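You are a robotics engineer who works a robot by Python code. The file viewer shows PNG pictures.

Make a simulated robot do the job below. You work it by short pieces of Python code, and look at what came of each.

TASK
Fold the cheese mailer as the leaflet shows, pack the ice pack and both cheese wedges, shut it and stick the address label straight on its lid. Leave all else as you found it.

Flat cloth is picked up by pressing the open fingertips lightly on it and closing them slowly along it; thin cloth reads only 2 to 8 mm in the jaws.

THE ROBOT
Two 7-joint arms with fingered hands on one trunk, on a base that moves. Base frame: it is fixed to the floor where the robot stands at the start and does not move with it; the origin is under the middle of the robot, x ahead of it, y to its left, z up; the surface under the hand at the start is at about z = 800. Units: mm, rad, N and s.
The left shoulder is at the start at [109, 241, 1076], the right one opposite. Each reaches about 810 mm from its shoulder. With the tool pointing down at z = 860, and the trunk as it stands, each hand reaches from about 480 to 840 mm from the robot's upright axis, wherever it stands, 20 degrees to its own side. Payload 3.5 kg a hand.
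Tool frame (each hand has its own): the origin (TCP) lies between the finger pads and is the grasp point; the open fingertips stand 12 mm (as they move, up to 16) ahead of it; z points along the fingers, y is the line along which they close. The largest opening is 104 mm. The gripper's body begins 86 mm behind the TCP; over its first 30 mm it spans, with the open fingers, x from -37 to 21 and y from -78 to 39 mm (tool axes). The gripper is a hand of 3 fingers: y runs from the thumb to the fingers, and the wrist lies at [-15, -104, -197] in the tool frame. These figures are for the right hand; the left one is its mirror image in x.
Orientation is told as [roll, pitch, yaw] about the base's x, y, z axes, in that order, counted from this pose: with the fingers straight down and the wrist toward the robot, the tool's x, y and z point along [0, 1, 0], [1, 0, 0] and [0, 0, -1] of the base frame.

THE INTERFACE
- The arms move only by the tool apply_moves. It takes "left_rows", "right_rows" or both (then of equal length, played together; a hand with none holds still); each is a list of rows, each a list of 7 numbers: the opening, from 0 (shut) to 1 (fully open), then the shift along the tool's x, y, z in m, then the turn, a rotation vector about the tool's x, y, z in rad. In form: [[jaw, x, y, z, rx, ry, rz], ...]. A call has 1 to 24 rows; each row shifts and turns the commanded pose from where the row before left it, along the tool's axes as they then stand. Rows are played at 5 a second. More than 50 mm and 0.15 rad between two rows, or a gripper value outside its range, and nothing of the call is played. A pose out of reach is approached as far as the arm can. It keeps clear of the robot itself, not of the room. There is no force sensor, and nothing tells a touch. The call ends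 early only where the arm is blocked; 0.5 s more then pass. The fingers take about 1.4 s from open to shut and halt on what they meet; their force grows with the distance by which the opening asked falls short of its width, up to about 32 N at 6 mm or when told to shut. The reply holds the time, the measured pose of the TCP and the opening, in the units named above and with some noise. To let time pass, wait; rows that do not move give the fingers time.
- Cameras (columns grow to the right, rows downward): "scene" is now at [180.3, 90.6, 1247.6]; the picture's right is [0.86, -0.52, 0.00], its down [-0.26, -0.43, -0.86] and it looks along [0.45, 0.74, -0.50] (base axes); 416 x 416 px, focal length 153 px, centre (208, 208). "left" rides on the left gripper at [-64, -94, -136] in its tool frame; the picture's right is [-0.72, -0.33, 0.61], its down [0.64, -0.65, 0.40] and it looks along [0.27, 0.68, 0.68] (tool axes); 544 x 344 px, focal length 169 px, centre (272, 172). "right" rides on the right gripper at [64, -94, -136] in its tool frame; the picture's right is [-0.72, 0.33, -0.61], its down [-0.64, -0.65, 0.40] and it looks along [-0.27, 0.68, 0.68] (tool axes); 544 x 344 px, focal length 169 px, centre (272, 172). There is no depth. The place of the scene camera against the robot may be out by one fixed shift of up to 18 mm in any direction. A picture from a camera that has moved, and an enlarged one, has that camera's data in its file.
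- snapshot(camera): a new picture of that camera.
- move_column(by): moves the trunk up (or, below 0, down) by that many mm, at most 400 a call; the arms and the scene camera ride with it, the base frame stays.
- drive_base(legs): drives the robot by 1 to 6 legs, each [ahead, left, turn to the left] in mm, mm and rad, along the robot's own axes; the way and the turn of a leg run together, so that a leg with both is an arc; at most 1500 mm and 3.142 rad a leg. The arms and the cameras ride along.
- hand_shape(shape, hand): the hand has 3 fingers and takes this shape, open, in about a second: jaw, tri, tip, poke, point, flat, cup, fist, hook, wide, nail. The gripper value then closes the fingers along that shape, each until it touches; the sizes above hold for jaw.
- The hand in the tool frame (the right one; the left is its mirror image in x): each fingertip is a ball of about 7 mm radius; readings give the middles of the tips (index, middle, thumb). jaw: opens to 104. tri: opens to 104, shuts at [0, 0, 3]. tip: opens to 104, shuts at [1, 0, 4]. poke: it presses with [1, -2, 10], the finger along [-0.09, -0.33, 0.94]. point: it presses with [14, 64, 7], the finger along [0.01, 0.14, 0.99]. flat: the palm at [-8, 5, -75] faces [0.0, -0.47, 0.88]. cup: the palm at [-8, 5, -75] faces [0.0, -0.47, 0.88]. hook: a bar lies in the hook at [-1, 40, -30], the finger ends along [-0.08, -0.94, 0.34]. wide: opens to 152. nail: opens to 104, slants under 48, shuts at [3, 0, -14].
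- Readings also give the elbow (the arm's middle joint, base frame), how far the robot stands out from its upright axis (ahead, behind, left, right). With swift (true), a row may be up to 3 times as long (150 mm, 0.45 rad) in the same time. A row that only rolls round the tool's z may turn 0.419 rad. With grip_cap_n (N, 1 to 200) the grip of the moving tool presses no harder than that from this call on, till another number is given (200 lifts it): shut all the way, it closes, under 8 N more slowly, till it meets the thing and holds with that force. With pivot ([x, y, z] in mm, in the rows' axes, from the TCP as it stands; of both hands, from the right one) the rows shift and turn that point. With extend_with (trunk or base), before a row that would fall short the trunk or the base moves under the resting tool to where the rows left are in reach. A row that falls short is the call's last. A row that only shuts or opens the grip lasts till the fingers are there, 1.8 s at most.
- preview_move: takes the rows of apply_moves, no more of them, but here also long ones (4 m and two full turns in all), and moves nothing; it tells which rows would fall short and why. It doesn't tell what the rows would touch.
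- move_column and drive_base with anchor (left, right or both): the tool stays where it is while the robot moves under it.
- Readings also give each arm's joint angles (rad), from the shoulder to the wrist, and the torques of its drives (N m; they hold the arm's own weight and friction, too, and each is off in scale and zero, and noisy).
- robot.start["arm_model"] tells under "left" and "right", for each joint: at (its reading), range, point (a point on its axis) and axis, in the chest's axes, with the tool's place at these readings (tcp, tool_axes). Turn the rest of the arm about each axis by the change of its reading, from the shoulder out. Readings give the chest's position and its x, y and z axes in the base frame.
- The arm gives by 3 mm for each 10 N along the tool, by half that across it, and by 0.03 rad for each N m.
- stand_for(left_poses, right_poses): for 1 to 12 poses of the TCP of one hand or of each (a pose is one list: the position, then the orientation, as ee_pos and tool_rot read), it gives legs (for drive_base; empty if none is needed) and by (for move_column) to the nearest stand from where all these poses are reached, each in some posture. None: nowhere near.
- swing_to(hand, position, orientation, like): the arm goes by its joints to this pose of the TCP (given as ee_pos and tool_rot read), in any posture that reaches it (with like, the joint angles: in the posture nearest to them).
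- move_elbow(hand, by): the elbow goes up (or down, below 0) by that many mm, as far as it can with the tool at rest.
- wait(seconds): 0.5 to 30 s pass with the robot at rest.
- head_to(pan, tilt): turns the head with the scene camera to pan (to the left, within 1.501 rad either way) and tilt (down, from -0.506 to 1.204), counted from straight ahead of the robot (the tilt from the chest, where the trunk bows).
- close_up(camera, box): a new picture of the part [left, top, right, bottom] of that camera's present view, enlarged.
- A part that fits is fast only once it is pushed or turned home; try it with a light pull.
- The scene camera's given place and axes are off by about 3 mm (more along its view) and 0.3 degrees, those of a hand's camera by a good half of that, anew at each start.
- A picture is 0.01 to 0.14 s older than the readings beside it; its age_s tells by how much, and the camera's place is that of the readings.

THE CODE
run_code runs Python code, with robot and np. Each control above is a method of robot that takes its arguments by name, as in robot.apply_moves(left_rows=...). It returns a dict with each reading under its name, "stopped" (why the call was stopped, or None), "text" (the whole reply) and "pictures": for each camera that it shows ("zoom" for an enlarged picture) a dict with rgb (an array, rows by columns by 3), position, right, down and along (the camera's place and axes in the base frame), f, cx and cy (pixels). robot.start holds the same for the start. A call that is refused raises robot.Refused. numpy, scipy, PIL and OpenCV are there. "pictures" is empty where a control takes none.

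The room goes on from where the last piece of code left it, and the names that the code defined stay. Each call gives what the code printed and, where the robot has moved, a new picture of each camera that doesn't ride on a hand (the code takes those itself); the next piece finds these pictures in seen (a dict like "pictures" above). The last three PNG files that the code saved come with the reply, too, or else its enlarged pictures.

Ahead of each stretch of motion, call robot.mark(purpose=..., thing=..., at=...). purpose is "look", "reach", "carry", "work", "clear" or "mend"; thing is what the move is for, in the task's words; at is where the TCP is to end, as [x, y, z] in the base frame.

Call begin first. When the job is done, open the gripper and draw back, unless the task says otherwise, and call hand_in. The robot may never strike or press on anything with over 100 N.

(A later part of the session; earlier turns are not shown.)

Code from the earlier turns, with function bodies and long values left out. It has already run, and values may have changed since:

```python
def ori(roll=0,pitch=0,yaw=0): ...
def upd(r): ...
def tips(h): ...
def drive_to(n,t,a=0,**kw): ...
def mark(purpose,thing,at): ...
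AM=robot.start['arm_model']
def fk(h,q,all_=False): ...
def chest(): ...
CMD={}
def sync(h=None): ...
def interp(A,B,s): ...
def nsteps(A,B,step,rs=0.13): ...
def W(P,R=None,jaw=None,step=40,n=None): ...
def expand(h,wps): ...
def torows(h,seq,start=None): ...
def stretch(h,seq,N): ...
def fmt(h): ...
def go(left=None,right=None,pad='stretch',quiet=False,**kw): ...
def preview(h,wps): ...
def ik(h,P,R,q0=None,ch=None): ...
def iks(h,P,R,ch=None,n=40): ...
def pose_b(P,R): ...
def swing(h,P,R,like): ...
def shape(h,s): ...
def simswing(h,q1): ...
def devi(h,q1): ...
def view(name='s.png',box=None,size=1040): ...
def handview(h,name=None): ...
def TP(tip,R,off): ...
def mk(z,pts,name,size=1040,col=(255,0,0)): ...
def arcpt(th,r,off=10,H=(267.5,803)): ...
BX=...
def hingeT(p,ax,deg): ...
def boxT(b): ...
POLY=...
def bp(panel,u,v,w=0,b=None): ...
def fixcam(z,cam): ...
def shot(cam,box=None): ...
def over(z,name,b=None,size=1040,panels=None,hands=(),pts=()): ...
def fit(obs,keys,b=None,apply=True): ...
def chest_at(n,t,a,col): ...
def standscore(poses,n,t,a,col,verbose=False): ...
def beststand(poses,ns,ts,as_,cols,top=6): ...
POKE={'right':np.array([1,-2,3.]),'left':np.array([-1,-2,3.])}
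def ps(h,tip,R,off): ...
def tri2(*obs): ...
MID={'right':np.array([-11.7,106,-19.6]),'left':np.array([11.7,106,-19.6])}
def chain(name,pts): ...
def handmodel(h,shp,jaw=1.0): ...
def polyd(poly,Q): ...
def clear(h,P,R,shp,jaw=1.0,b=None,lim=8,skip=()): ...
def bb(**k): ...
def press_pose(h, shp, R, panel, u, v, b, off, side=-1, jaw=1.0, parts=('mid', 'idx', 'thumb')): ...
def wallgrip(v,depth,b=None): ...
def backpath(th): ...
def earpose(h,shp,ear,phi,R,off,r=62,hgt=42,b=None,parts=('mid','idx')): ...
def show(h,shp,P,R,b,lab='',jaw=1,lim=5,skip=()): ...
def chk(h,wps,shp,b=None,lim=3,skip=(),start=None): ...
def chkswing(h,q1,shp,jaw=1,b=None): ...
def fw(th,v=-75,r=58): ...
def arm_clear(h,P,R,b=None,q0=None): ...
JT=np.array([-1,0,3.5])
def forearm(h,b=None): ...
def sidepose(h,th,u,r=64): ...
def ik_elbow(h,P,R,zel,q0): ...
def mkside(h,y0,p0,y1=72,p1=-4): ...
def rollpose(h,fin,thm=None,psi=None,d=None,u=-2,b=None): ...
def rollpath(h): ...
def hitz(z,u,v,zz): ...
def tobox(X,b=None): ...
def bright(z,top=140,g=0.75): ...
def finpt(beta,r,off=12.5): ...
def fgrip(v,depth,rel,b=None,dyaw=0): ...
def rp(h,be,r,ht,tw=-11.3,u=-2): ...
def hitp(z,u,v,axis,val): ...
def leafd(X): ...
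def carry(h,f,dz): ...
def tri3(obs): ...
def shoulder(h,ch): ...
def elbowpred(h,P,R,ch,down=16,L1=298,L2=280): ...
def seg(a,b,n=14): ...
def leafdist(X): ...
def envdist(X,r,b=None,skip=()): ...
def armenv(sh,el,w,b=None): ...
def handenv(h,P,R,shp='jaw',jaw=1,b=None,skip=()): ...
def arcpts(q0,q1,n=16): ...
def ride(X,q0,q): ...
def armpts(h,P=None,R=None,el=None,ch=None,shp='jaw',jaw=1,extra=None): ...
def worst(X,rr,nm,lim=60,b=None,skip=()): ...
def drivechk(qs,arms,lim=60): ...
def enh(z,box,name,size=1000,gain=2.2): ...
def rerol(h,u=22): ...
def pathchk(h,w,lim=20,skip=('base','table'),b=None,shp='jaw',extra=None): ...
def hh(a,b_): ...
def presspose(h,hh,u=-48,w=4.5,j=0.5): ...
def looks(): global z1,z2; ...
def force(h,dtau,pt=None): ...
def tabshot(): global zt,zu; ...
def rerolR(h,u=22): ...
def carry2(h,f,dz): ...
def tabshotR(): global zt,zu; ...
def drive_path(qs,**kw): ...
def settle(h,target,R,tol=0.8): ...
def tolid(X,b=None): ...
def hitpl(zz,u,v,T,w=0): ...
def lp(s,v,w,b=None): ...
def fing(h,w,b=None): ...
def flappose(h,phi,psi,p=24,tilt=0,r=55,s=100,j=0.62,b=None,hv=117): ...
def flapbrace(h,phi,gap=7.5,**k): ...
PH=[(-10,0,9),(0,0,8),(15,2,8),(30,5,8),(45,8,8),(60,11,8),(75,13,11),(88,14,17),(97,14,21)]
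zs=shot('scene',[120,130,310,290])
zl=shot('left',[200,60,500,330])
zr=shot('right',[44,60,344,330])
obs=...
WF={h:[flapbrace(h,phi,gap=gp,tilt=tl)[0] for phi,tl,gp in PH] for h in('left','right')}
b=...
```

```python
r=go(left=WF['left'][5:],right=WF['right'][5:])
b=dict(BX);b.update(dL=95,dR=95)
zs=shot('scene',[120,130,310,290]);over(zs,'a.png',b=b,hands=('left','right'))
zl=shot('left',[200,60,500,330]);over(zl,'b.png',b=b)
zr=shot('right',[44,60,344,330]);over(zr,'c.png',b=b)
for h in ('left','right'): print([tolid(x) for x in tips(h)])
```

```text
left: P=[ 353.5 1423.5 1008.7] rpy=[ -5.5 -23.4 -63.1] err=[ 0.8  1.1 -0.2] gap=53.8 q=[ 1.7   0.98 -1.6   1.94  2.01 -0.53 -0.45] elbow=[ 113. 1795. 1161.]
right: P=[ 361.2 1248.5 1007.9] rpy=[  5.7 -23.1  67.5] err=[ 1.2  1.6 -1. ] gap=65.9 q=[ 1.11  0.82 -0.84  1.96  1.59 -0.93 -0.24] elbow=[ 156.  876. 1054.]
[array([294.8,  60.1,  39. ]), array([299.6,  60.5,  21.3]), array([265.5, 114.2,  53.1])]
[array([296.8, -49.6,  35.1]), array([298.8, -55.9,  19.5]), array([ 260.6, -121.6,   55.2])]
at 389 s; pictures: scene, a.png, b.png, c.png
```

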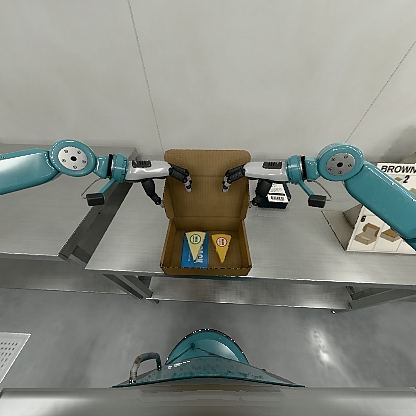

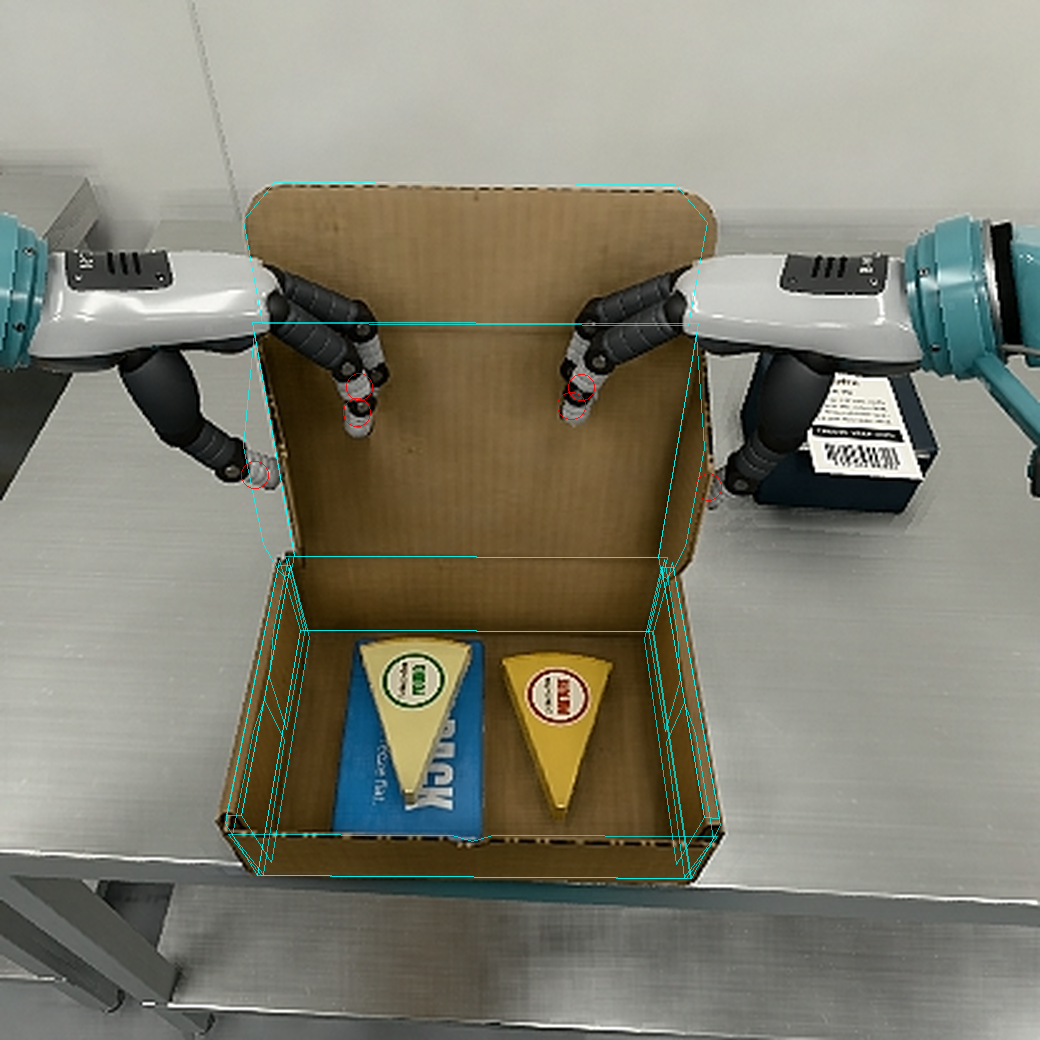

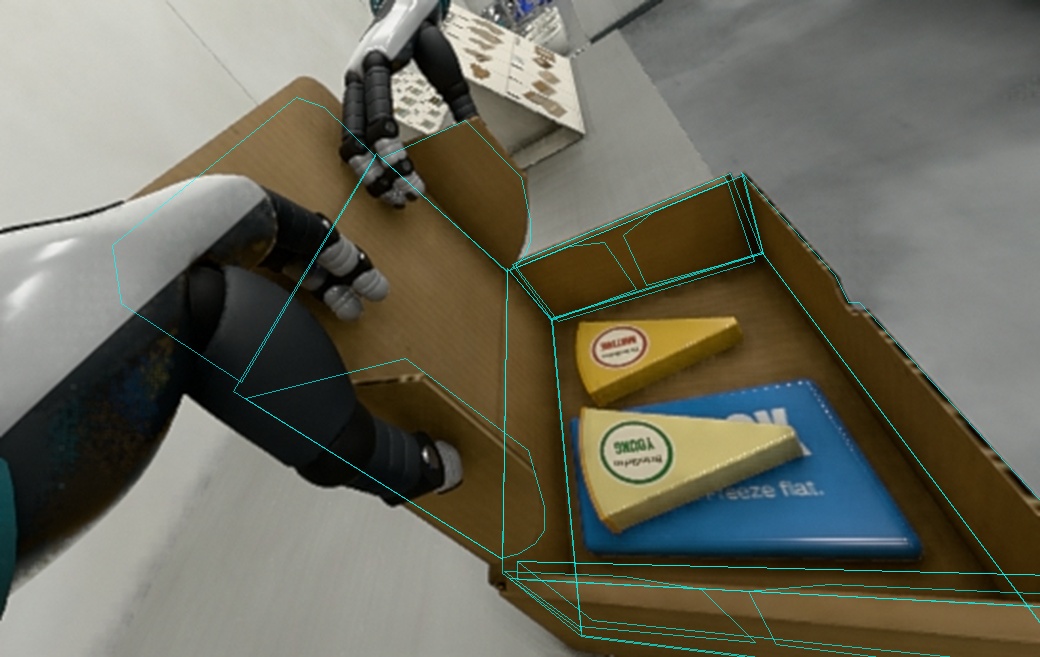

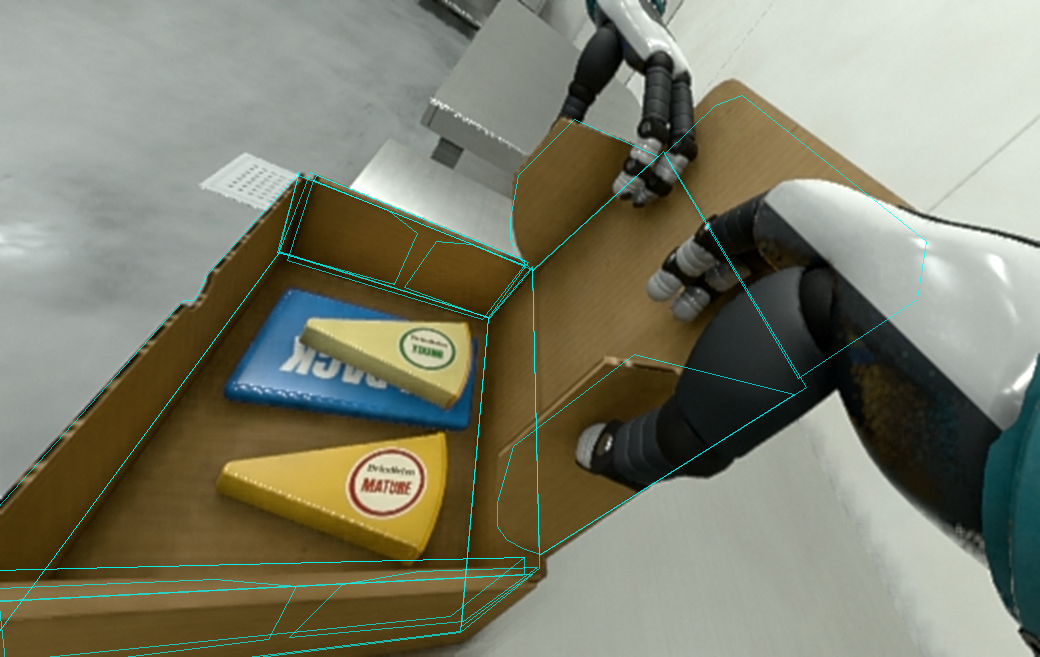

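```python
zs1=shot('scene',[150,165,200,235]);over(zs1,'a.png',panels=[])
zs2=shot('scene',[215,165,265,235]);over(zs2,'b.png',panels=[])
zs=shot('scene',[120,130,310,290]);over(zs,'c.png',panels=[])
```

```text
at 389 s; pictures: a.png, b.png, c.png
```

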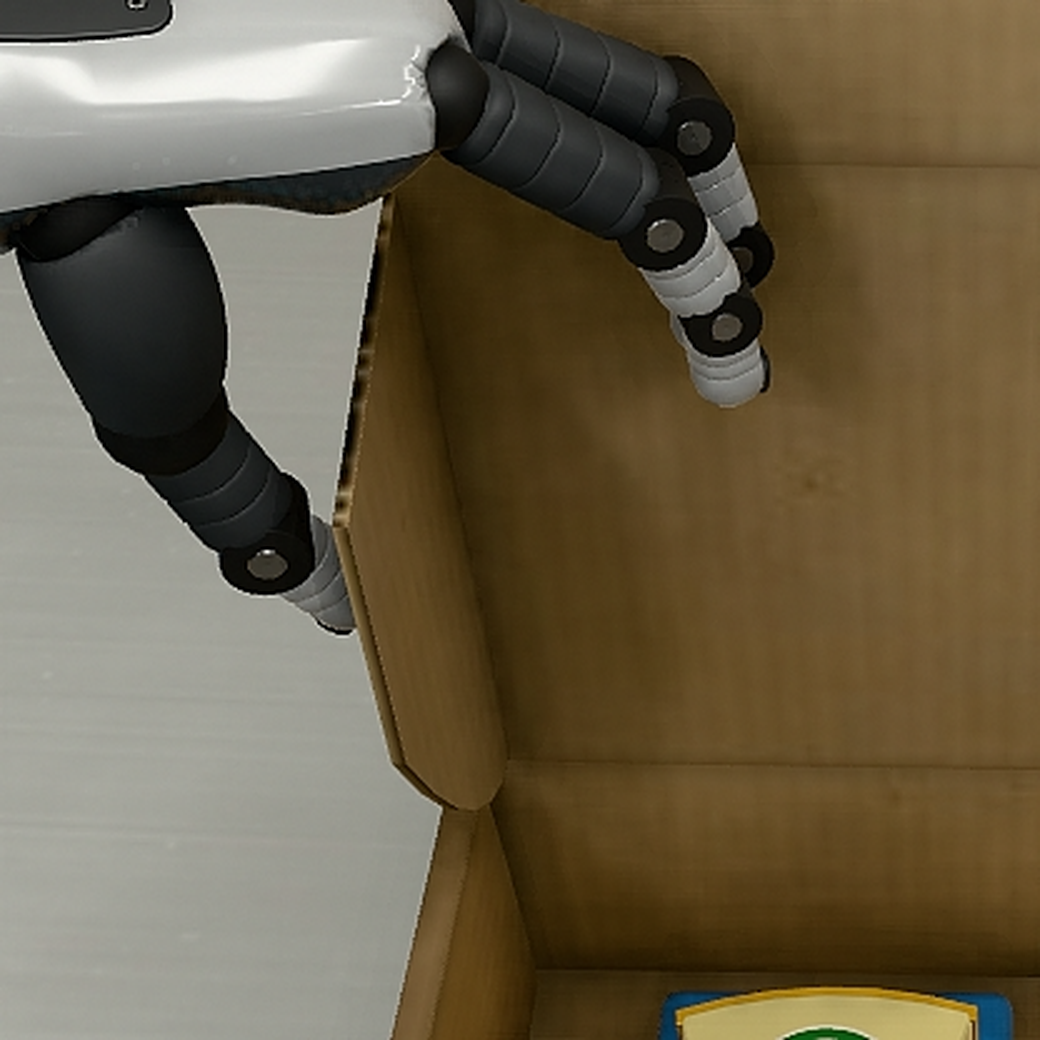

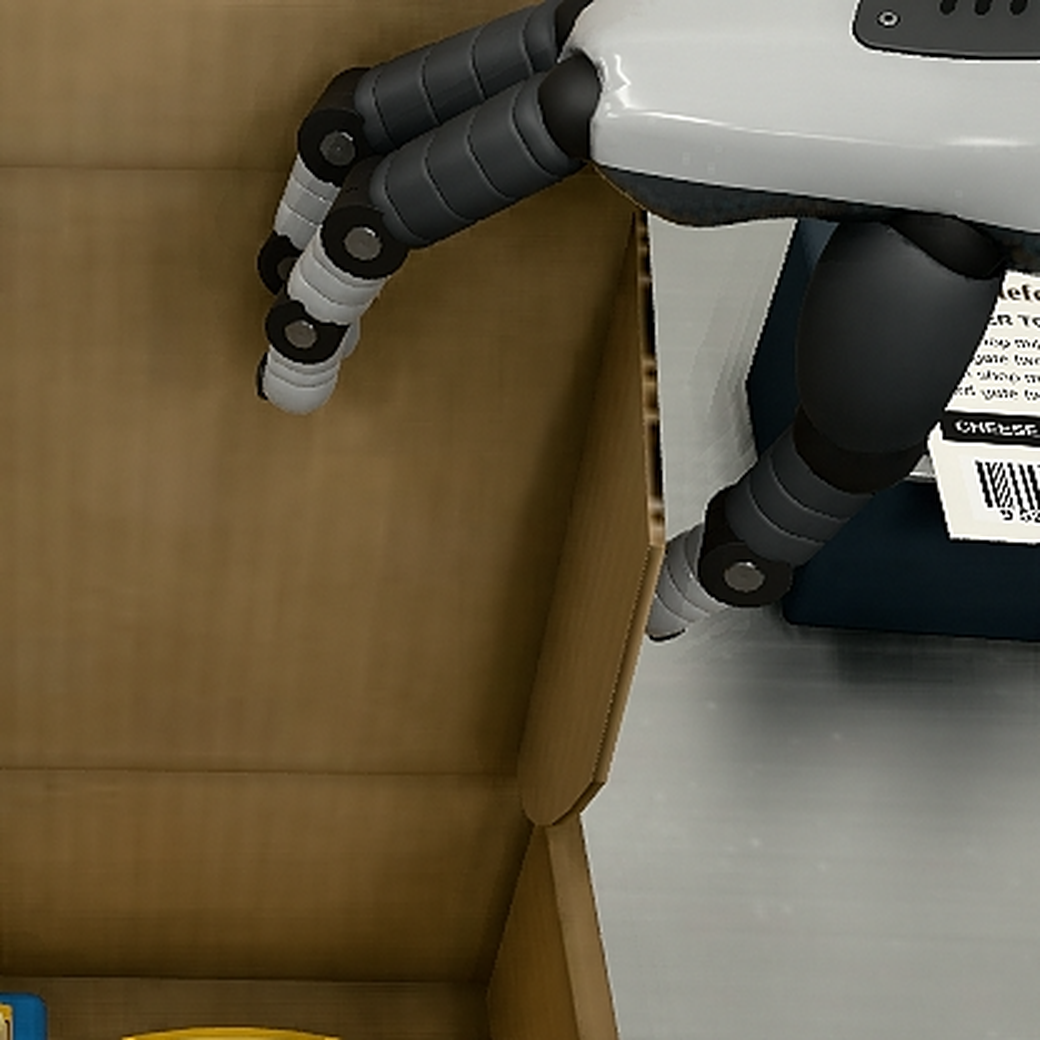

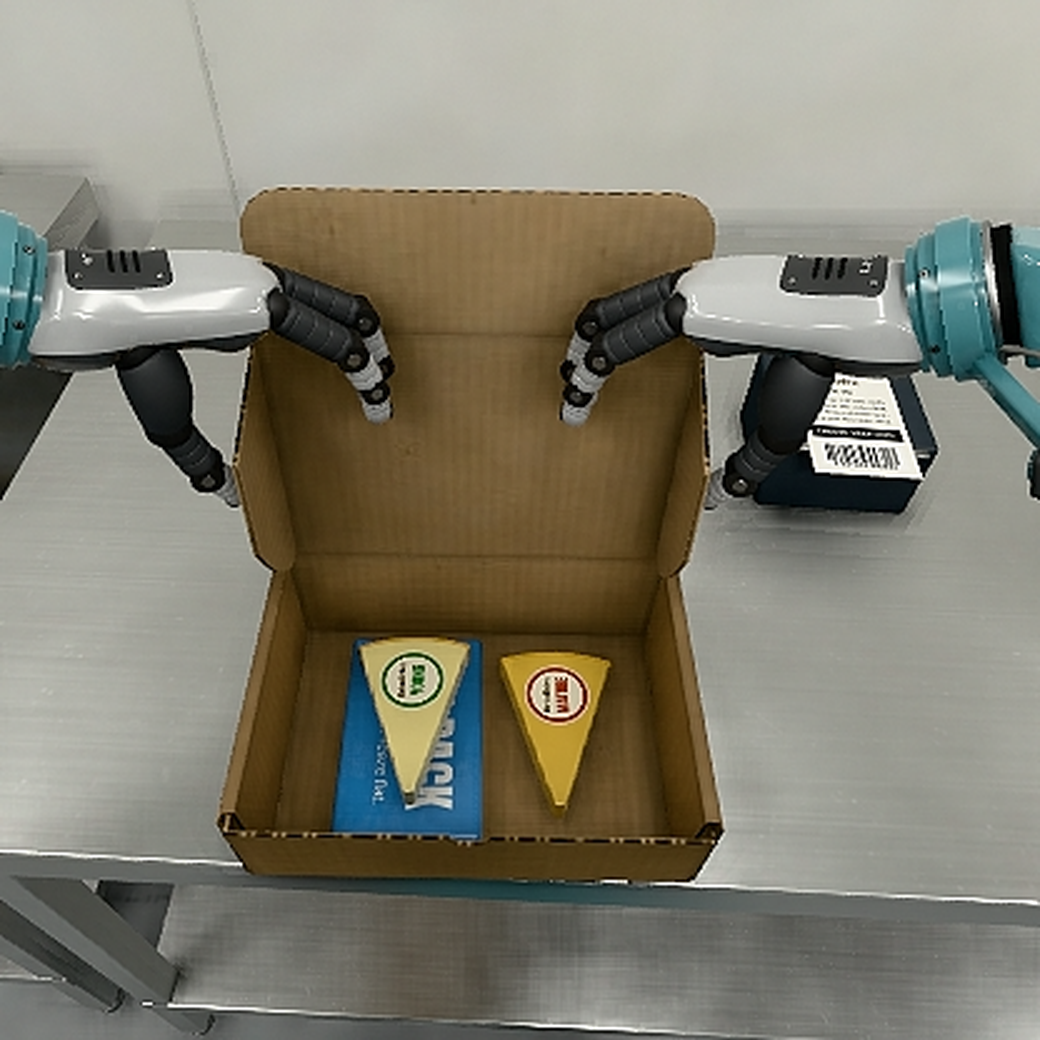

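```python
zl=shot('left',[200,60,500,330]);zr=shot('right',[44,60,344,330])
obs=[(zs,'front',(-163,123),(222,831)),(zs,'front',(-163,-123),(720,838)),(zs,'base',(-84,125),(249,874)),(zs,'base',(-84,-125),(693,881)),
(zs1,'lid',(163,117),(507,760)),(zs2,'lid',(163,-117),(519,775)),(zs1,'dL',(295,188),(349,527)),(zs2,'dR',(295,-188),(651,543)),(zs1,'dL',(233,188),(405,765)),(zs2,'dR',(233,-188),(597,781)),
(zs,'tuck',(398,94),(270,190)),(zs,'tuck',(398,-94),(688,196)),(zs,'front',(-153,0),(473,846))]
b=dict(BX);b.update(dL=90,dR=90)
fit(obs,['n','t','yaw','lid','dL','dR','tuck'],b=b,apply=True)
over(zs,'a.png',hands=('left','right'));over(zl,'b.png');over(zr,'c.png')
upd(robot.wait(seconds=0.5)) if 0 else None
for h in ('left','right'): print([tolid(x) for x in tips(h)])
```

```text
{'n': 288.2, 't': 1331.9, 'yaw': 1.8, 'lid': -2.9, 'dL': 93.3, 'dR': 95.6, 'tuck': -0.9} resid mm [ 2.3  0.6 -2.4  1.3  4.1 -0.1 -2.5  0.3 -0.2  0.9  1.9  0.5 -0.6 -0.7
  0.4 -0.9  0.6  1.1 -0.4  0.9  0.4  1.2 -2.2  0.  -1.4 -1.9]
[array([297.3,  60.8,  29.4]), array([300.8,  61.4,  11.4]), array([269.1, 114.7,  46.1])]
[array([299.1, -48.9,  24.2]), array([300. , -55. ,   8.5]), array([ 264.6, -121.2,   46.1])]
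at 389 s; pictures: a.png, b.png, c.png
```

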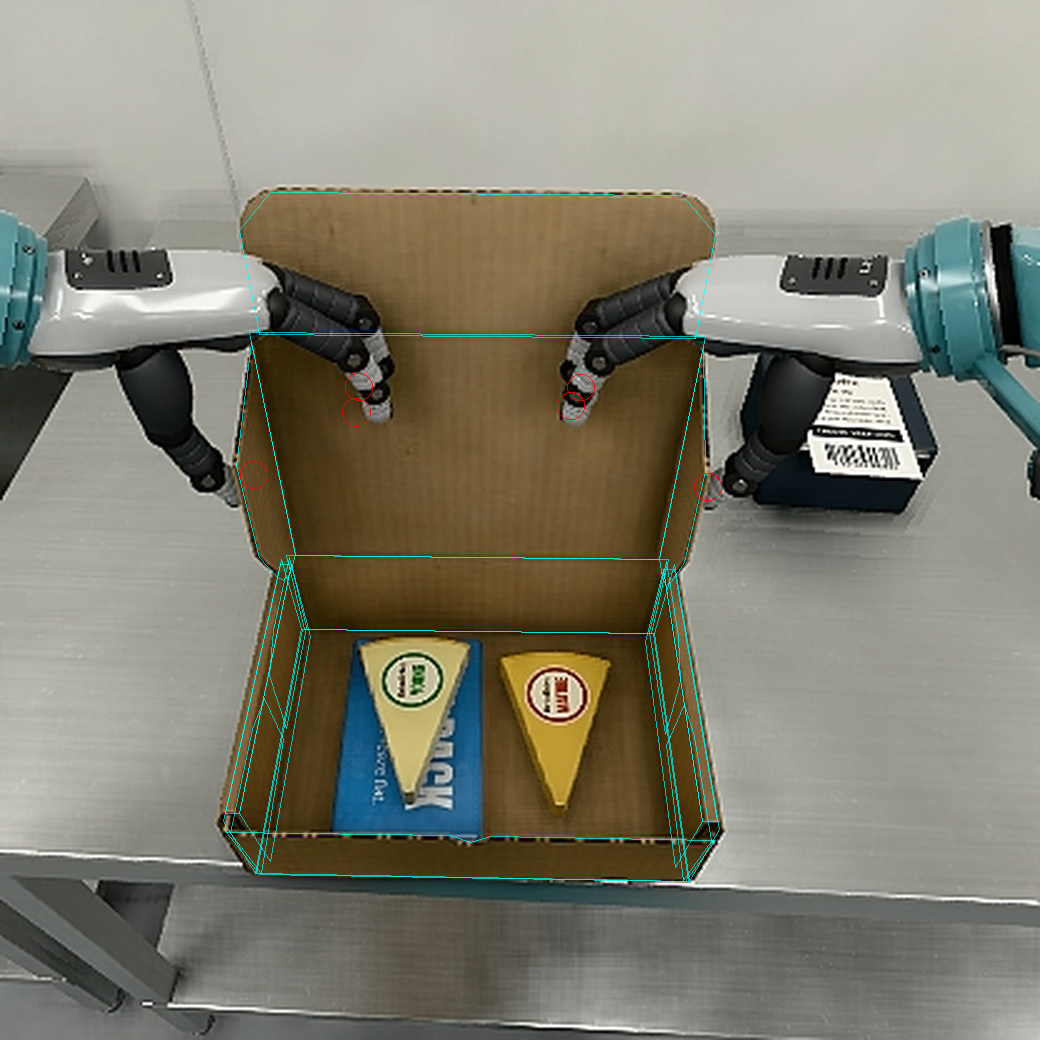

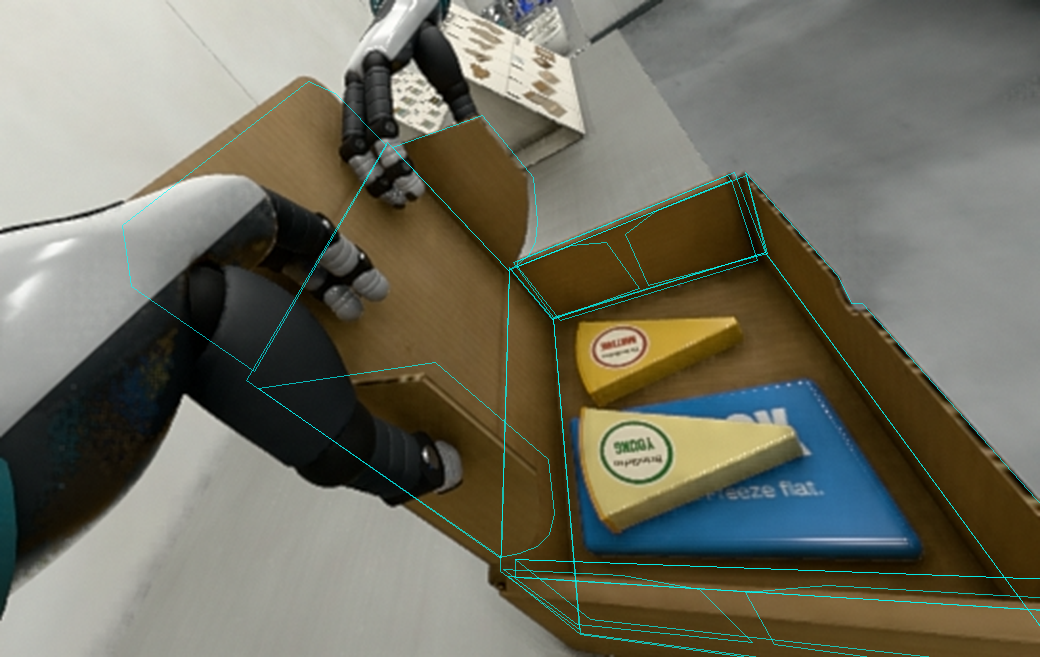

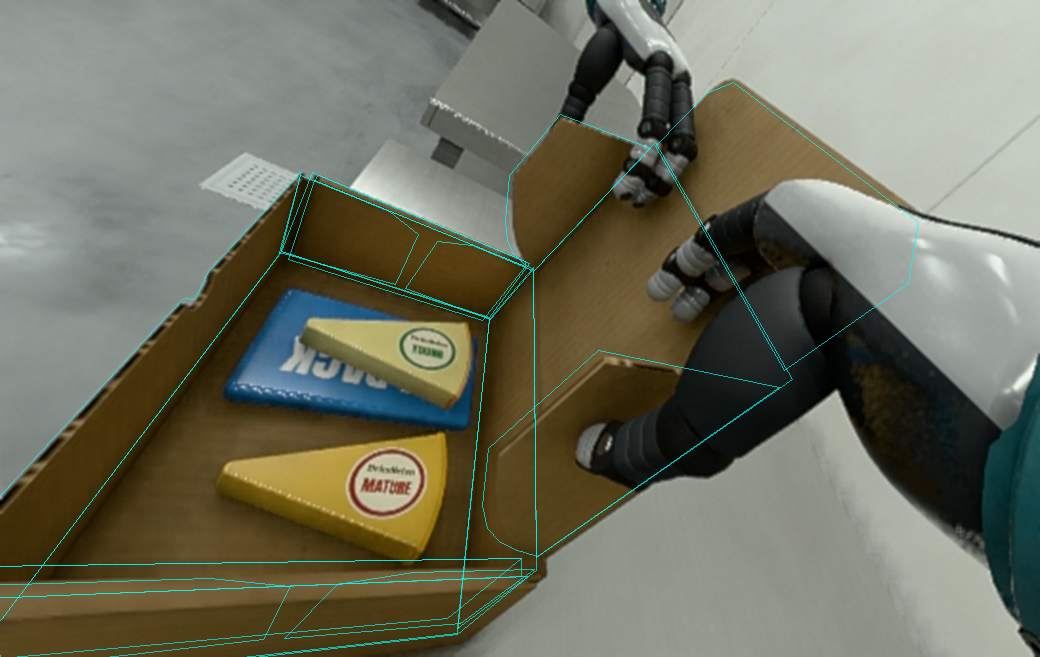

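```python
print(JT,MID,POKE)
print(chest())
for h in('left','right'):
    print(h,[j['range'] for j in robot.start['arm_model'][h]['joints']] if 'joints' in robot.start['arm_model'][h] else robot.start['arm_model'][h].keys())
print(lp(0,0,0),lp(163,0,0),bp('tuck',398,0,0))
```

```text
[-1.   0.   3.5] {'right': array([-11.7, 106. , -19.6]), 'left': array([ 11.7, 106. , -19.6])} {'right': array([ 1., -2.,  3.]), 'left': array([-1., -2.,  3.])}
(array([ -74.295, 1312.134, 1170.8  ]), array([[ 0.986, -0.049,  0.158],
       [ 0.048,  0.999,  0.008],
       [-0.158,  0.   ,  0.987]]))
left dict_keys(['at', 'range', 'point', 'axis', 'slides', 'tcp', 'tool_axes'])
right dict_keys(['at', 'range', 'point', 'axis', 'slides', 'tcp', 'tool_axes'])
[ 376.979 1334.69   881.853] [ 395.139 1335.261 1043.837] [ 404.284 1335.548 1115.253]
at 389 s; pictures: none, as the robot has not moved
```

```python
def tuckpose(h,phi,lag=0,side=0,v=-20,r=58,jaw=0,b=None,down=0,out=0):
    b=b or BX;T=boxT(b)['lid'];es,ev,ew=T[:3,0],T[:3,1],T[:3,2];sg=1 if h=='left' else -1
    a=np.radians(phi);d=es*np.cos(a)+ew*np.sin(a);nn=-es*np.sin(a)+ew*np.cos(a)
    c=lp(162,v,0,b)+d*(r+out)-1.5*nn
    H=lp(0,v,0,b);c=c+down*(H-c)/np.linalg.norm(H-c)
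    a2=np.radians(phi-lag);d2=es*np.cos(a2)+ew*np.sin(a2);y_=-(-es*np.sin(a2)+ew*np.cos(a2))
    s_=np.radians(side);z_=-d2*np.cos(s_)-sg*ev*np.sin(s_)
    R=np.array([np.cross(y_,z_),y_,z_]).T
    return W(TP(c,R,[0,-0.5,3.5]),R,jaw=jaw,step=14)
lo,hi=np.array(AM['right']['range']).T;print(lo.round(2),hi.round(2))
for side in(0,20,35):
    q=None
    for phi,lag in[(0,-10),(30,-5),(60,5),(92,15)]:
        w=tuckpose('right',phi,lag,side);q,e,el=ik('right',w['P'],w['R'],q)
        print(side,phi,w['P'].round(),q.round(2),round(e,1),el.round(),np.minimum(q-lo,hi-q).min().round(2))
def lidb(alpha,b=None,**k):
    b=dict(b or BX);b.update(lid=180-b['back']-alpha,**k);return b
def pushpose(h,alpha,phi,s=118,r=45,yaw=70,pitch=-50,roll=0,b=None,gap=0):
    sg=1 if h=='left' else -1;bb_=lidb(alpha,b);a=np.radians(phi)
    c=lp(s,sg*(117+r*np.cos(a)+(10+gap)*np.sin(a)),r*np.sin(a)-(10+gap)*np.cos(a),bb_)
    R=ori(-sg*roll,pitch,bb_['yaw']-sg*yaw)
    return W(TP(c,R,[-sg*6,7,4]),R,jaw=0,step=14)
for h in('right','left'):
  lo,hi=np.array(AM[h]['range']).T
  for yaw,pitch in[(90,-50),(70,-50),(60,-45)]:
    q=None
    for al,phi in[(96,60),(96,95),(65,95),(35,95)]:
        w=pushpose(h,al,phi,yaw=yaw,pitch=pitch);q,e,el=ik(h,w['P'],w['R'],q)
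        print(h,yaw,al,phi,w['P'].round(),q.round(2),round(e,1),el.round(),np.minimum(q-lo,hi-q).min().round(2),clear(h,w['P'],w['R'],'jaw',0,b=lidb(al,dL=phi,dR=phi,tuck=62),lim=8))
```

```text
[-1.15 -0.4  -2.57  0.03 -2.86 -2.01 -3.  ] [2.97 2.57 2.57 2.51 2.86 2.01 3.  ]
0 0 [ 404. 1316. 1104.] [ 2.15  0.31 -1.65  1.74  1.27 -1.47  1.47] 0.0 [ 231. 1023. 1287.] 0.54
0 30 [ 373. 1315. 1100.] [ 2.29  0.27 -1.87  2.16  0.86 -1.57  2.  ] 0.0 [ 217. 1032. 1319.] 0.35
0 60 [ 348. 1314. 1081.] [ 2.38 -0.02 -2.16  2.33  0.63 -1.84  2.49] 0.1 [ 205. 1114. 1336.] 0.16
0 92 [ 335. 1313. 1050.] [ 2.4  -0.4  -2.46  2.28  0.66 -2.01  2.93] 27.8 [ 176. 1218. 1319.] 0.0
20 0 [ 404. 1314. 1104.] [ 1.87  0.51 -1.36  1.9   1.11 -1.38  1.54] 0.0 [ 236.  963. 1211.] 0.61
20 30 [ 373. 1313. 1100.] [ 1.9   0.57 -1.58  2.31  0.54 -1.45  1.89] 0.0 [ 229.  948. 1213.] 0.2
20 60 [ 348. 1313. 1081.] [ 1.02  0.44 -1.14  2.47 -0.32 -1.56  1.27] 0.1 [185. 980. 991.] 0.05
20 92 [ 335. 1312. 1050.] [ 0.71  0.52 -1.26  2.34 -1.06 -1.17  1.44] 0.0 [114. 955. 937.] 0.17
35 0 [ 404. 1314. 1103.] [ 1.54  0.59 -1.06  1.99  0.99 -1.31  1.52] 0.0 [ 227.  939. 1132.] 0.52
35 30 [ 373. 1313. 1099.] [ 1.4   0.68 -1.16  2.35  0.39 -1.27  1.67] 0.0 [ 206.  916. 1097.] 0.17
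35 60 [ 348. 1312. 1081.] [ 1.06  0.68 -1.19  2.47 -0.26 -1.18  1.6 ] 0.1 [ 169.  913. 1021.] 0.04
35 92 [ 335. 1311. 1050.] [ 0.75  0.7  -1.24  2.33 -1.07 -0.9   1.8 ] 0.0 [112. 907. 967.] 0.19
right 90 96 60 [ 366. 1179. 1000.] [ 0.71  0.57 -0.22  1.51  2.11 -1.43 -1.18] 0.0 [124. 923. 964.] 0.58 idx/dR:-0
right 90 96 95 [ 354. 1203. 1001.] [ 0.67  0.53 -0.2   1.61  2.05 -1.38 -1.12] 0.0 [118. 934. 952.] 0.62 mid/dR:-1 idx/dR:-0
right 90 65 95 [ 296. 1201.  967.] [ 0.42  0.55 -0.12  1.82  2.03 -1.35 -1.14] 0.0 [ 59. 923. 925.] 0.66 mid/dR:-1 idx/dR:0
right 90 35 95 [ 264. 1200.  909.] [ 0.25  0.54 -0.11  1.82  2.02 -1.35 -1.3 ] 0.0 [ 16. 923. 911.] 0.66 mid/dR:-1 idx/dR:0
right 70 96 60 [ 364. 1177. 1000.] [ 0.43  0.59 -0.04  1.88  1.87 -1.09 -0.96] 0.0 [ 60. 912. 932.] 0.63 idx/dR:-0
right 70 96 95 [ 351. 1202. 1001.] [ 0.4   0.52 -0.04  1.97  1.77 -1.08 -0.89] 0.0 [ 56. 929. 920.] 0.55 mid/dR:4 idx/dR:-0
right 70 65 95 [ 293. 1200.  967.] [ 0.14  0.48  0.06  2.13  1.77 -1.09 -0.96] 0.0 [-11. 933. 901.] 0.39 mid/dR:5 idx/dR:0
right 70 35 95 [ 261. 1199.  909.] [-0.04  0.41  0.09  2.1   1.79 -1.11 -1.18] 0.0 [-62. 948. 892.] 0.41 mid/dR:5 idx/dR:0
right 60 96 60 [ 362. 1176. 1001.] [ 0.38  0.81 -0.17  2.07  1.73 -0.75 -0.72] 0.0 [ 41. 861. 969.] 0.44 idx/dR:-0
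right 60 96 95 [ 349. 1201. 1002.] [ 0.38  0.76 -0.19  2.15  1.59 -0.74 -0.6 ] 0.0 [ 42. 872. 957.] 0.37 mid/dR:7 idx/dR:-0
right 60 65 95 [ 291. 1199.  967.] [ 0.07  0.75 -0.07  2.3   1.58 -0.7  -0.7 ] 0.0 [-25. 869. 945.] 0.21 mid/dR:7 idx/dR:0
right 60 35 95 [ 260. 1198.  910.] [-0.15  0.63 -0.02  2.27  1.64 -0.73 -0.99] 0.0 [-81. 894. 926.] 0.24 mid/dR:8 idx/dR:0
left 90 96 60 [ 357. 1490. 1000.] [ 0.78  0.62 -0.33  1.44  2.19 -1.42 -1.24] 0.0 [  94. 1729.  980.] 0.59 idx/dL:-0
left 90 96 95 [ 346. 1464. 1001.] [ 0.72  0.54 -0.25  1.54  2.09 -1.41 -1.15] 0.0 [  90. 1710.  960.] 0.6 mid/dL:-1 idx/dL:-0
left 90 65 95 [ 288. 1463.  967.] [ 0.47  0.56 -0.15  1.76  2.07 -1.38 -1.17] 0.0 [  31. 1716.  931.] 0.63 mid/dL:-1 idx/dL:0
left 90 35 95 [ 256. 1462.  909.] [ 0.3   0.56 -0.14  1.77  2.06 -1.38 -1.33] 0.0 [ -11. 1713.  916.] 0.63 mid/dL:-1 idx/dL:-0
left 70 96 60 [ 354. 1491. 1000.] [ 0.49  0.71 -0.18  1.82  2.03 -1.   -1.06] 0.0 [  26. 1752.  958.] 0.69 idx/dL:-0
left 70 96 95 [ 343. 1466. 1001.] [ 0.45  0.57 -0.09  1.91  1.85 -1.07 -0.94] 0.0 [  26. 1718.  930.] 0.6 mid/dL:4 idx/dL:-0
left 70 65 95 [ 285. 1464.  967.] [ 0.18  0.51  0.05  2.08  1.82 -1.11 -0.99] 0.0 [ -39. 1703.  906.] 0.44 mid/dL:5 idx/dL:0
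left 70 35 95 [ 253. 1463.  909.] [ 0.    0.43  0.09  2.05  1.83 -1.15 -1.2 ] 0.0 [ -87. 1681.  894.] 0.46 mid/dL:5 idx/dL:-0
left 60 96 60 [ 352. 1492. 1001.] [ 0.51  1.   -0.4   2.02  2.   -0.59 -0.89] 0.0 [   6. 1805. 1015.] 0.49 idx/dL:-0
left 60 96 95 [ 341. 1466. 1002.] [ 0.47  0.9  -0.34  2.1   1.77 -0.62 -0.7 ] 0.0 [   7. 1788.  990.] 0.42 mid/dL:7 idx/dL:-0
left 60 65 95 [ 283. 1465.  967.] [ 0.12  0.86 -0.14  2.26  1.72 -0.63 -0.79] 0.0 [ -58. 1780.  967.] 0.26 mid/dL:7 idx/dL:0
left 60 35 95 [ 251. 1464.  910.] [-0.11  0.68 -0.04  2.23  1.73 -0.73 -1.04] 0.0 [-111. 1741.  934.] 0.28 mid/dL:8 idx/dL:-0
at 389 s; pictures: none, as the robot has not moved
```

```python
h='right';lo,hi=np.array(AM[h]['range']).T
for side,v in[(35,20),(45,-20),(45,-60),(55,-60),(60,-85),(70,-90)]:
    q=None;out=[]
    for phi,lag in[(0,-12),(15,-10),(30,-5),(45,0),(60,4),(75,8),(92,12)]:
        w=tuckpose(h,phi,lag,side,v=v);q,e,el=ik(h,w['P'],w['R'],q)
        b=dict(BX);b.update(dL=66,dR=66,tuck=phi)
        if phi in(0,45,92): print(side,v,phi,w['P'].round(),q.round(2),round(e,1),el.round(),np.minimum(q-lo,hi-q).min().round(2),clear(h,w['P'],w['R'],'jaw',0.03,b=b,lim=14))
```

```text
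35 20 0 [ 403. 1353. 1103.] [ 1.55  0.47 -1.1   1.96  0.89 -1.33  1.58] 0.0 [ 241.  973. 1131.] 0.56 thumb/tuck:-0 mid/tuck:2 idx/tuck:-0
35 20 45 [ 358. 1352. 1092.] [ 1.34  0.54 -1.28  2.37  0.03 -1.34  1.7 ] 0.0 [ 218.  953. 1071.] 0.15 thumb/tuck:1 mid/tuck:-0 idx/tuck:-0
35 20 92 [ 334. 1351. 1050.] [ 0.72  0.54 -1.24  2.23 -1.15 -0.88  1.74] 0.0 [117. 949. 942.] 0.28 thumb/tuck:1 mid/tuck:-2 idx/tuck:-0
45 -20 0 [ 404. 1313. 1103.] [ 1.28  0.58 -0.83  2.05  0.89 -1.25  1.46] 0.0 [ 210.  938. 1070.] 0.46 thumb/tuck:-0 mid/tuck:2 idx/tuck:-0
45 -20 45 [ 360. 1312. 1091.] [ 0.93  0.68 -0.89  2.41  0.11 -0.99  1.49] 0.1 [ 153.  911. 1002.] 0.11 thumb/tuck:1 mid/tuck:-0 idx/tuck:-0
45 -20 92 [ 336. 1311. 1050.] [ 0.2   0.38 -0.54  2.24 -0.75 -0.09  1.31] 0.0 [ -2. 978. 883.] 0.27 thumb/tuck:1 mid/tuck:-2 idx/tuck:0
45 -60 0 [ 405. 1273. 1103.] [ 1.24  0.69 -0.77  2.08  0.98 -1.21  1.39] 0.0 [ 191.  906. 1071.] 0.43 thumb/tuck:-0 mid/tuck:2 idx/tuck:-0
45 -60 45 [ 361. 1272. 1091.] [ 0.83  0.8  -0.74  2.44  0.22 -0.88  1.43] 0.1 [ 122.  878. 1004.] 0.07 thumb/tuck:1 mid/tuck:-0 idx/tuck:-0
45 -60 92 [ 337. 1271. 1050.] [ 0.13  0.45 -0.42  2.27 -0.51 -0.02  1.17] 0.0 [-17. 953. 891.] 0.24 thumb/tuck:1 mid/tuck:-2 idx/tuck:0
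55 -60 0 [ 405. 1273. 1102.] [ 1.03  0.65 -0.58  2.09  0.99 -1.11  1.33] 0.0 [ 171.  913. 1026.] 0.42 thumb/tuck:-0 mid/tuck:2 idx/tuck:-1
55 -60 45 [ 361. 1271. 1091.] [ 0.6   0.71 -0.51  2.37  0.44 -0.66  1.19] 0.1 [ 91. 894. 963.] 0.15 thumb/tuck:1 mid/tuck:-0 idx/tuck:-0
55 -60 92 [ 338. 1271. 1050.] [ 0.23  0.58 -0.46  2.17  0.04  0.16  0.84] 0.0 [  9. 921. 911.] 0.34 thumb/tuck:1 mid/tuck:-3 idx/tuck:0
60 -85 0 [ 406. 1248. 1102.] [ 0.93  0.71 -0.48  2.08  1.09 -1.01  1.26] 0.0 [ 149.  895. 1015.] 0.43 thumb/tuck:-0 mid/tuck:2 idx/tuck:-1
60 -85 45 [ 362. 1246. 1091.] [ 0.5   0.76 -0.39  2.32  0.7  -0.49  1.01] 0.0 [ 68. 878. 964.] 0.2 thumb/tuck:1 mid/tuck:-0 idx/tuck:-0
60 -85 92 [ 339. 1245. 1050.] [ 0.3   0.76 -0.53  2.11  0.36  0.33  0.7 ] 0.0 [ 24. 879. 945.] 0.41 thumb/tuck:1 mid/tuck:-3 idx/tuck:0
70 -90 0 [ 406. 1242. 1102.] [ 0.78  0.69 -0.39  2.06  1.18 -0.86  1.18] 0.0 [127. 897. 989.] 0.45 thumb/tuck:-0 mid/tuck:3 idx/tuck:-1
70 -90 45 [ 363. 1241. 1090.] [ 0.51  0.84 -0.45  2.2   1.15 -0.22  0.69] 0.0 [ 63. 862. 978.] 0.31 thumb/tuck:1 mid/tuck:-0 idx/tuck:-0
70 -90 92 [ 339. 1240. 1050.] [ 0.61  0.93 -0.89  1.97  0.61  0.61  0.67] 0.0 [ 70. 849. 998.] 0.55 thumb/tuck:1 mid/tuck:-3 idx/tuck:0 thumb/dR:9
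at 389 s; pictures: none, as the robot has not moved
```

```python
T=boxT(BX)['lid'];es,ev,ew=T[:3,0],T[:3,1],T[:3,2]
b=dict(BX);b.update(dL=70,dR=66)
WB={}
P,R=CMD['left']
wl=pushpose('left',96.4,60,gap=30)
WB['left']=[W(P+ev*14+es*6+ew*3,R,0.7,step=14),W(P+ev*34+es*52+ew*10,R,0.7,step=28),
   W(P+ev*100+es*50+ew*8,interp((P,R),(wl['P'],wl['R']),0.55)[1],0.4,step=28),W(wl['P']+ev*22,wl['R'],0.0,step=25)]
P,R=CMD['right']
wg=tuckpose('right',-1,-6,60,v=-85,r=52,jaw=0.45)
zg=wg['R'][:,2]
WB['right']=[W(P-ev*14+es*6+ew*3,R,0.7,step=14),W(P-ev*34+es*52+ew*10,R,0.7,step=28),
   W(lp(215,-165,35),interp((P,R),(wg['P'],wg['R']),0.3)[1],0.55,step=28),W(wg['P']-zg*62,wg['R'],0.45,step=25)]
for h in WB:
    pathchk(h,WB[h],lim=12,b=b)
    for i,(P,R,j) in enumerate(expand(h,WB[h])): print(i,tolid(P),round(j,2),clear(h,P,R,'jaw',j,b=b,lim=9))
print(clear('right',wg['P'],wg['R'],'jaw',0.45,b=b,lim=20))
```

```text
left 10 {'mid/lid': (6, 0), 'mid/tuck': (9, 0), 'thumb/dL': (-8, 0)}
left every row is in reach
left fingertips at the last pose, as now bent (base frame): [[-76.0, 1555.0, 1024.0], [-62.0, 1565.0, 1025.0], [-104.0, 1603.0, 961.0]]
0 [289.9  95.4  37.1] 0.66 mid/lid:5 mid/tuck:7 thumb/dL:-10
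1 [292.9 102.4  38.6] 0.7 mid/lid:6 mid/tuck:7 thumb/dL:-9
2 [315.9 112.4  42.1] 0.7 thumb/dL:-1
3 [338.9 122.4  45.6] 0.7 
4 [338.2 144.4  44.9] 0.6 
5 [337.5 166.4  44.2] 0.5 
6 [336.9 188.4  43.6] 0.4 
7 [317.4 194.   34.3] 0.27 
8 [298.  199.7  24.9] 0.13 
9 [278.6 205.3  15.6] -0.0 
right 16 {'mid/lid': (5, 0), 'mid/tuck': (6, 5), 'thumb/dR': (-8, 0)}
right every row is in reach
right fingertips at the last pose, as now bent (base frame): [[86.0, 1281.0, 1128.0], [88.0, 1273.0, 1114.0], [10.0, 1252.0, 1126.0]]
0 [290.1 -94.2  35.3] 0.66 mid/lid:4 mid/tuck:6 thumb/dR:-10
1 [ 293.1 -101.2   36.8] 0.7 mid/lid:4 mid/tuck:6 thumb/dR:-10
2 [ 316.1 -111.2   40.3] 0.7 mid/lid:9 mid/tuck:8 thumb/dR:-5
3 [ 339.1 -121.2   43.8] 0.7 
4 [ 348.8 -132.2   41.6] 0.66 mid/tuck:8
5 [ 358.5 -143.1   39.4] 0.62 mid/tuck:5
6 [ 368.3 -154.1   37.2] 0.59 
7 [ 378. -165.   35.] 0.55 
8 [ 382.  -162.1   30.6] 0.54 
9 [ 385.9 -159.2   26.2] 0.53 
10 [ 389.9 -156.3   21.9] 0.51 
11 [ 393.8 -153.4   17.5] 0.5 
12 [ 397.8 -150.5   13.1] 0.49 
13 [ 401.7 -147.5    8.7] 0.48 
14 [ 405.7 -144.6    4.3] 0.46 
15 [ 409.6 -141.7   -0.1] 0.45
at 389 s; pictures: scene
```

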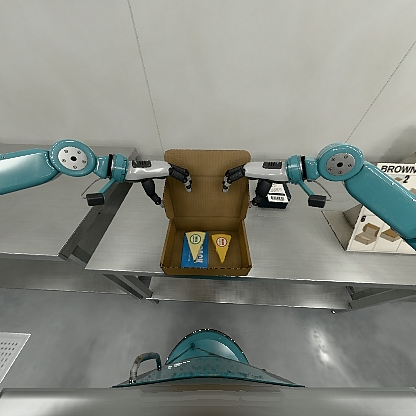

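```python
P,R=CMD['left']
WB['left'][0]=W(P+ev*24+es*5+ew*4,R,0.78,step=14);WB['left'][1]=W(P+ev*42+es*52+ew*12,R,0.72,step=28)
P,R=CMD['right']
WB['right'][0]=W(P-ev*24+es*5+ew*4,R,0.78,step=14);WB['right'][1]=W(P-ev*42+es*52+ew*12,R,0.72,step=28)
WB['right'][2]['P']=lp(215,-178,40)
for h in WB:
    print(h,[ (i,c) for i,c in enumerate(clear(h,P,R,'jaw',j,b=b,lim=8) for P,R,j in expand(h,WB[h])) if c])
mark('clear','dust flaps of the lid',WB['right'][1]['P'])
go(left=WB['left'][:2],right=WB['right'][:2],quiet=True)
mark('reach','tuck flap of the lid',wg['P'])
r=go(left=WB['left'][2:],right=WB['right'][2:])
zs=shot('scene',[120,130,310,290]);over(zs,'a.png',b=b,hands=('left','right'))
zl=shot('left',[150,40,450,310]);over(zl,'b.png',b=b)
zr=shot('right',[120,60,420,330]);over(zr,'c.png',b=b,hands=('right',))
```

```text
left [(0, 'mid/lid:5 mid/tuck:7 thumb/dL:-7'), (1, 'mid/lid:5 mid/tuck:7 thumb/dL:3')]
right [(0, 'mid/lid:3 mid/tuck:6 thumb/dR:-8'), (1, 'mid/lid:4 mid/tuck:6 thumb/dR:-1'), (2, 'thumb/dR:4')]
left: P=[ 368.4 1540.2  998.2] rpy=[ -0.3 -50.  -68.2] err=[ 0.5  0.4 -0.2] gap=0.1 q=[ 1.    1.17 -0.99  1.67  2.88 -0.81 -1.64] elbow=[  35. 1824. 1077.]
right: P=[ 409.2 1194.4 1125.5] rpy=[59.7  1.4  1.5] err=[ 0.3  0.5 -1.4] gap=46.5 q=[ 1.28  1.03 -0.8   1.99  1.48 -0.86  1.27] elbow=[ 131.  834. 1104.]
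at 393 s; pictures: scene, a.png, b.png, c.png
```

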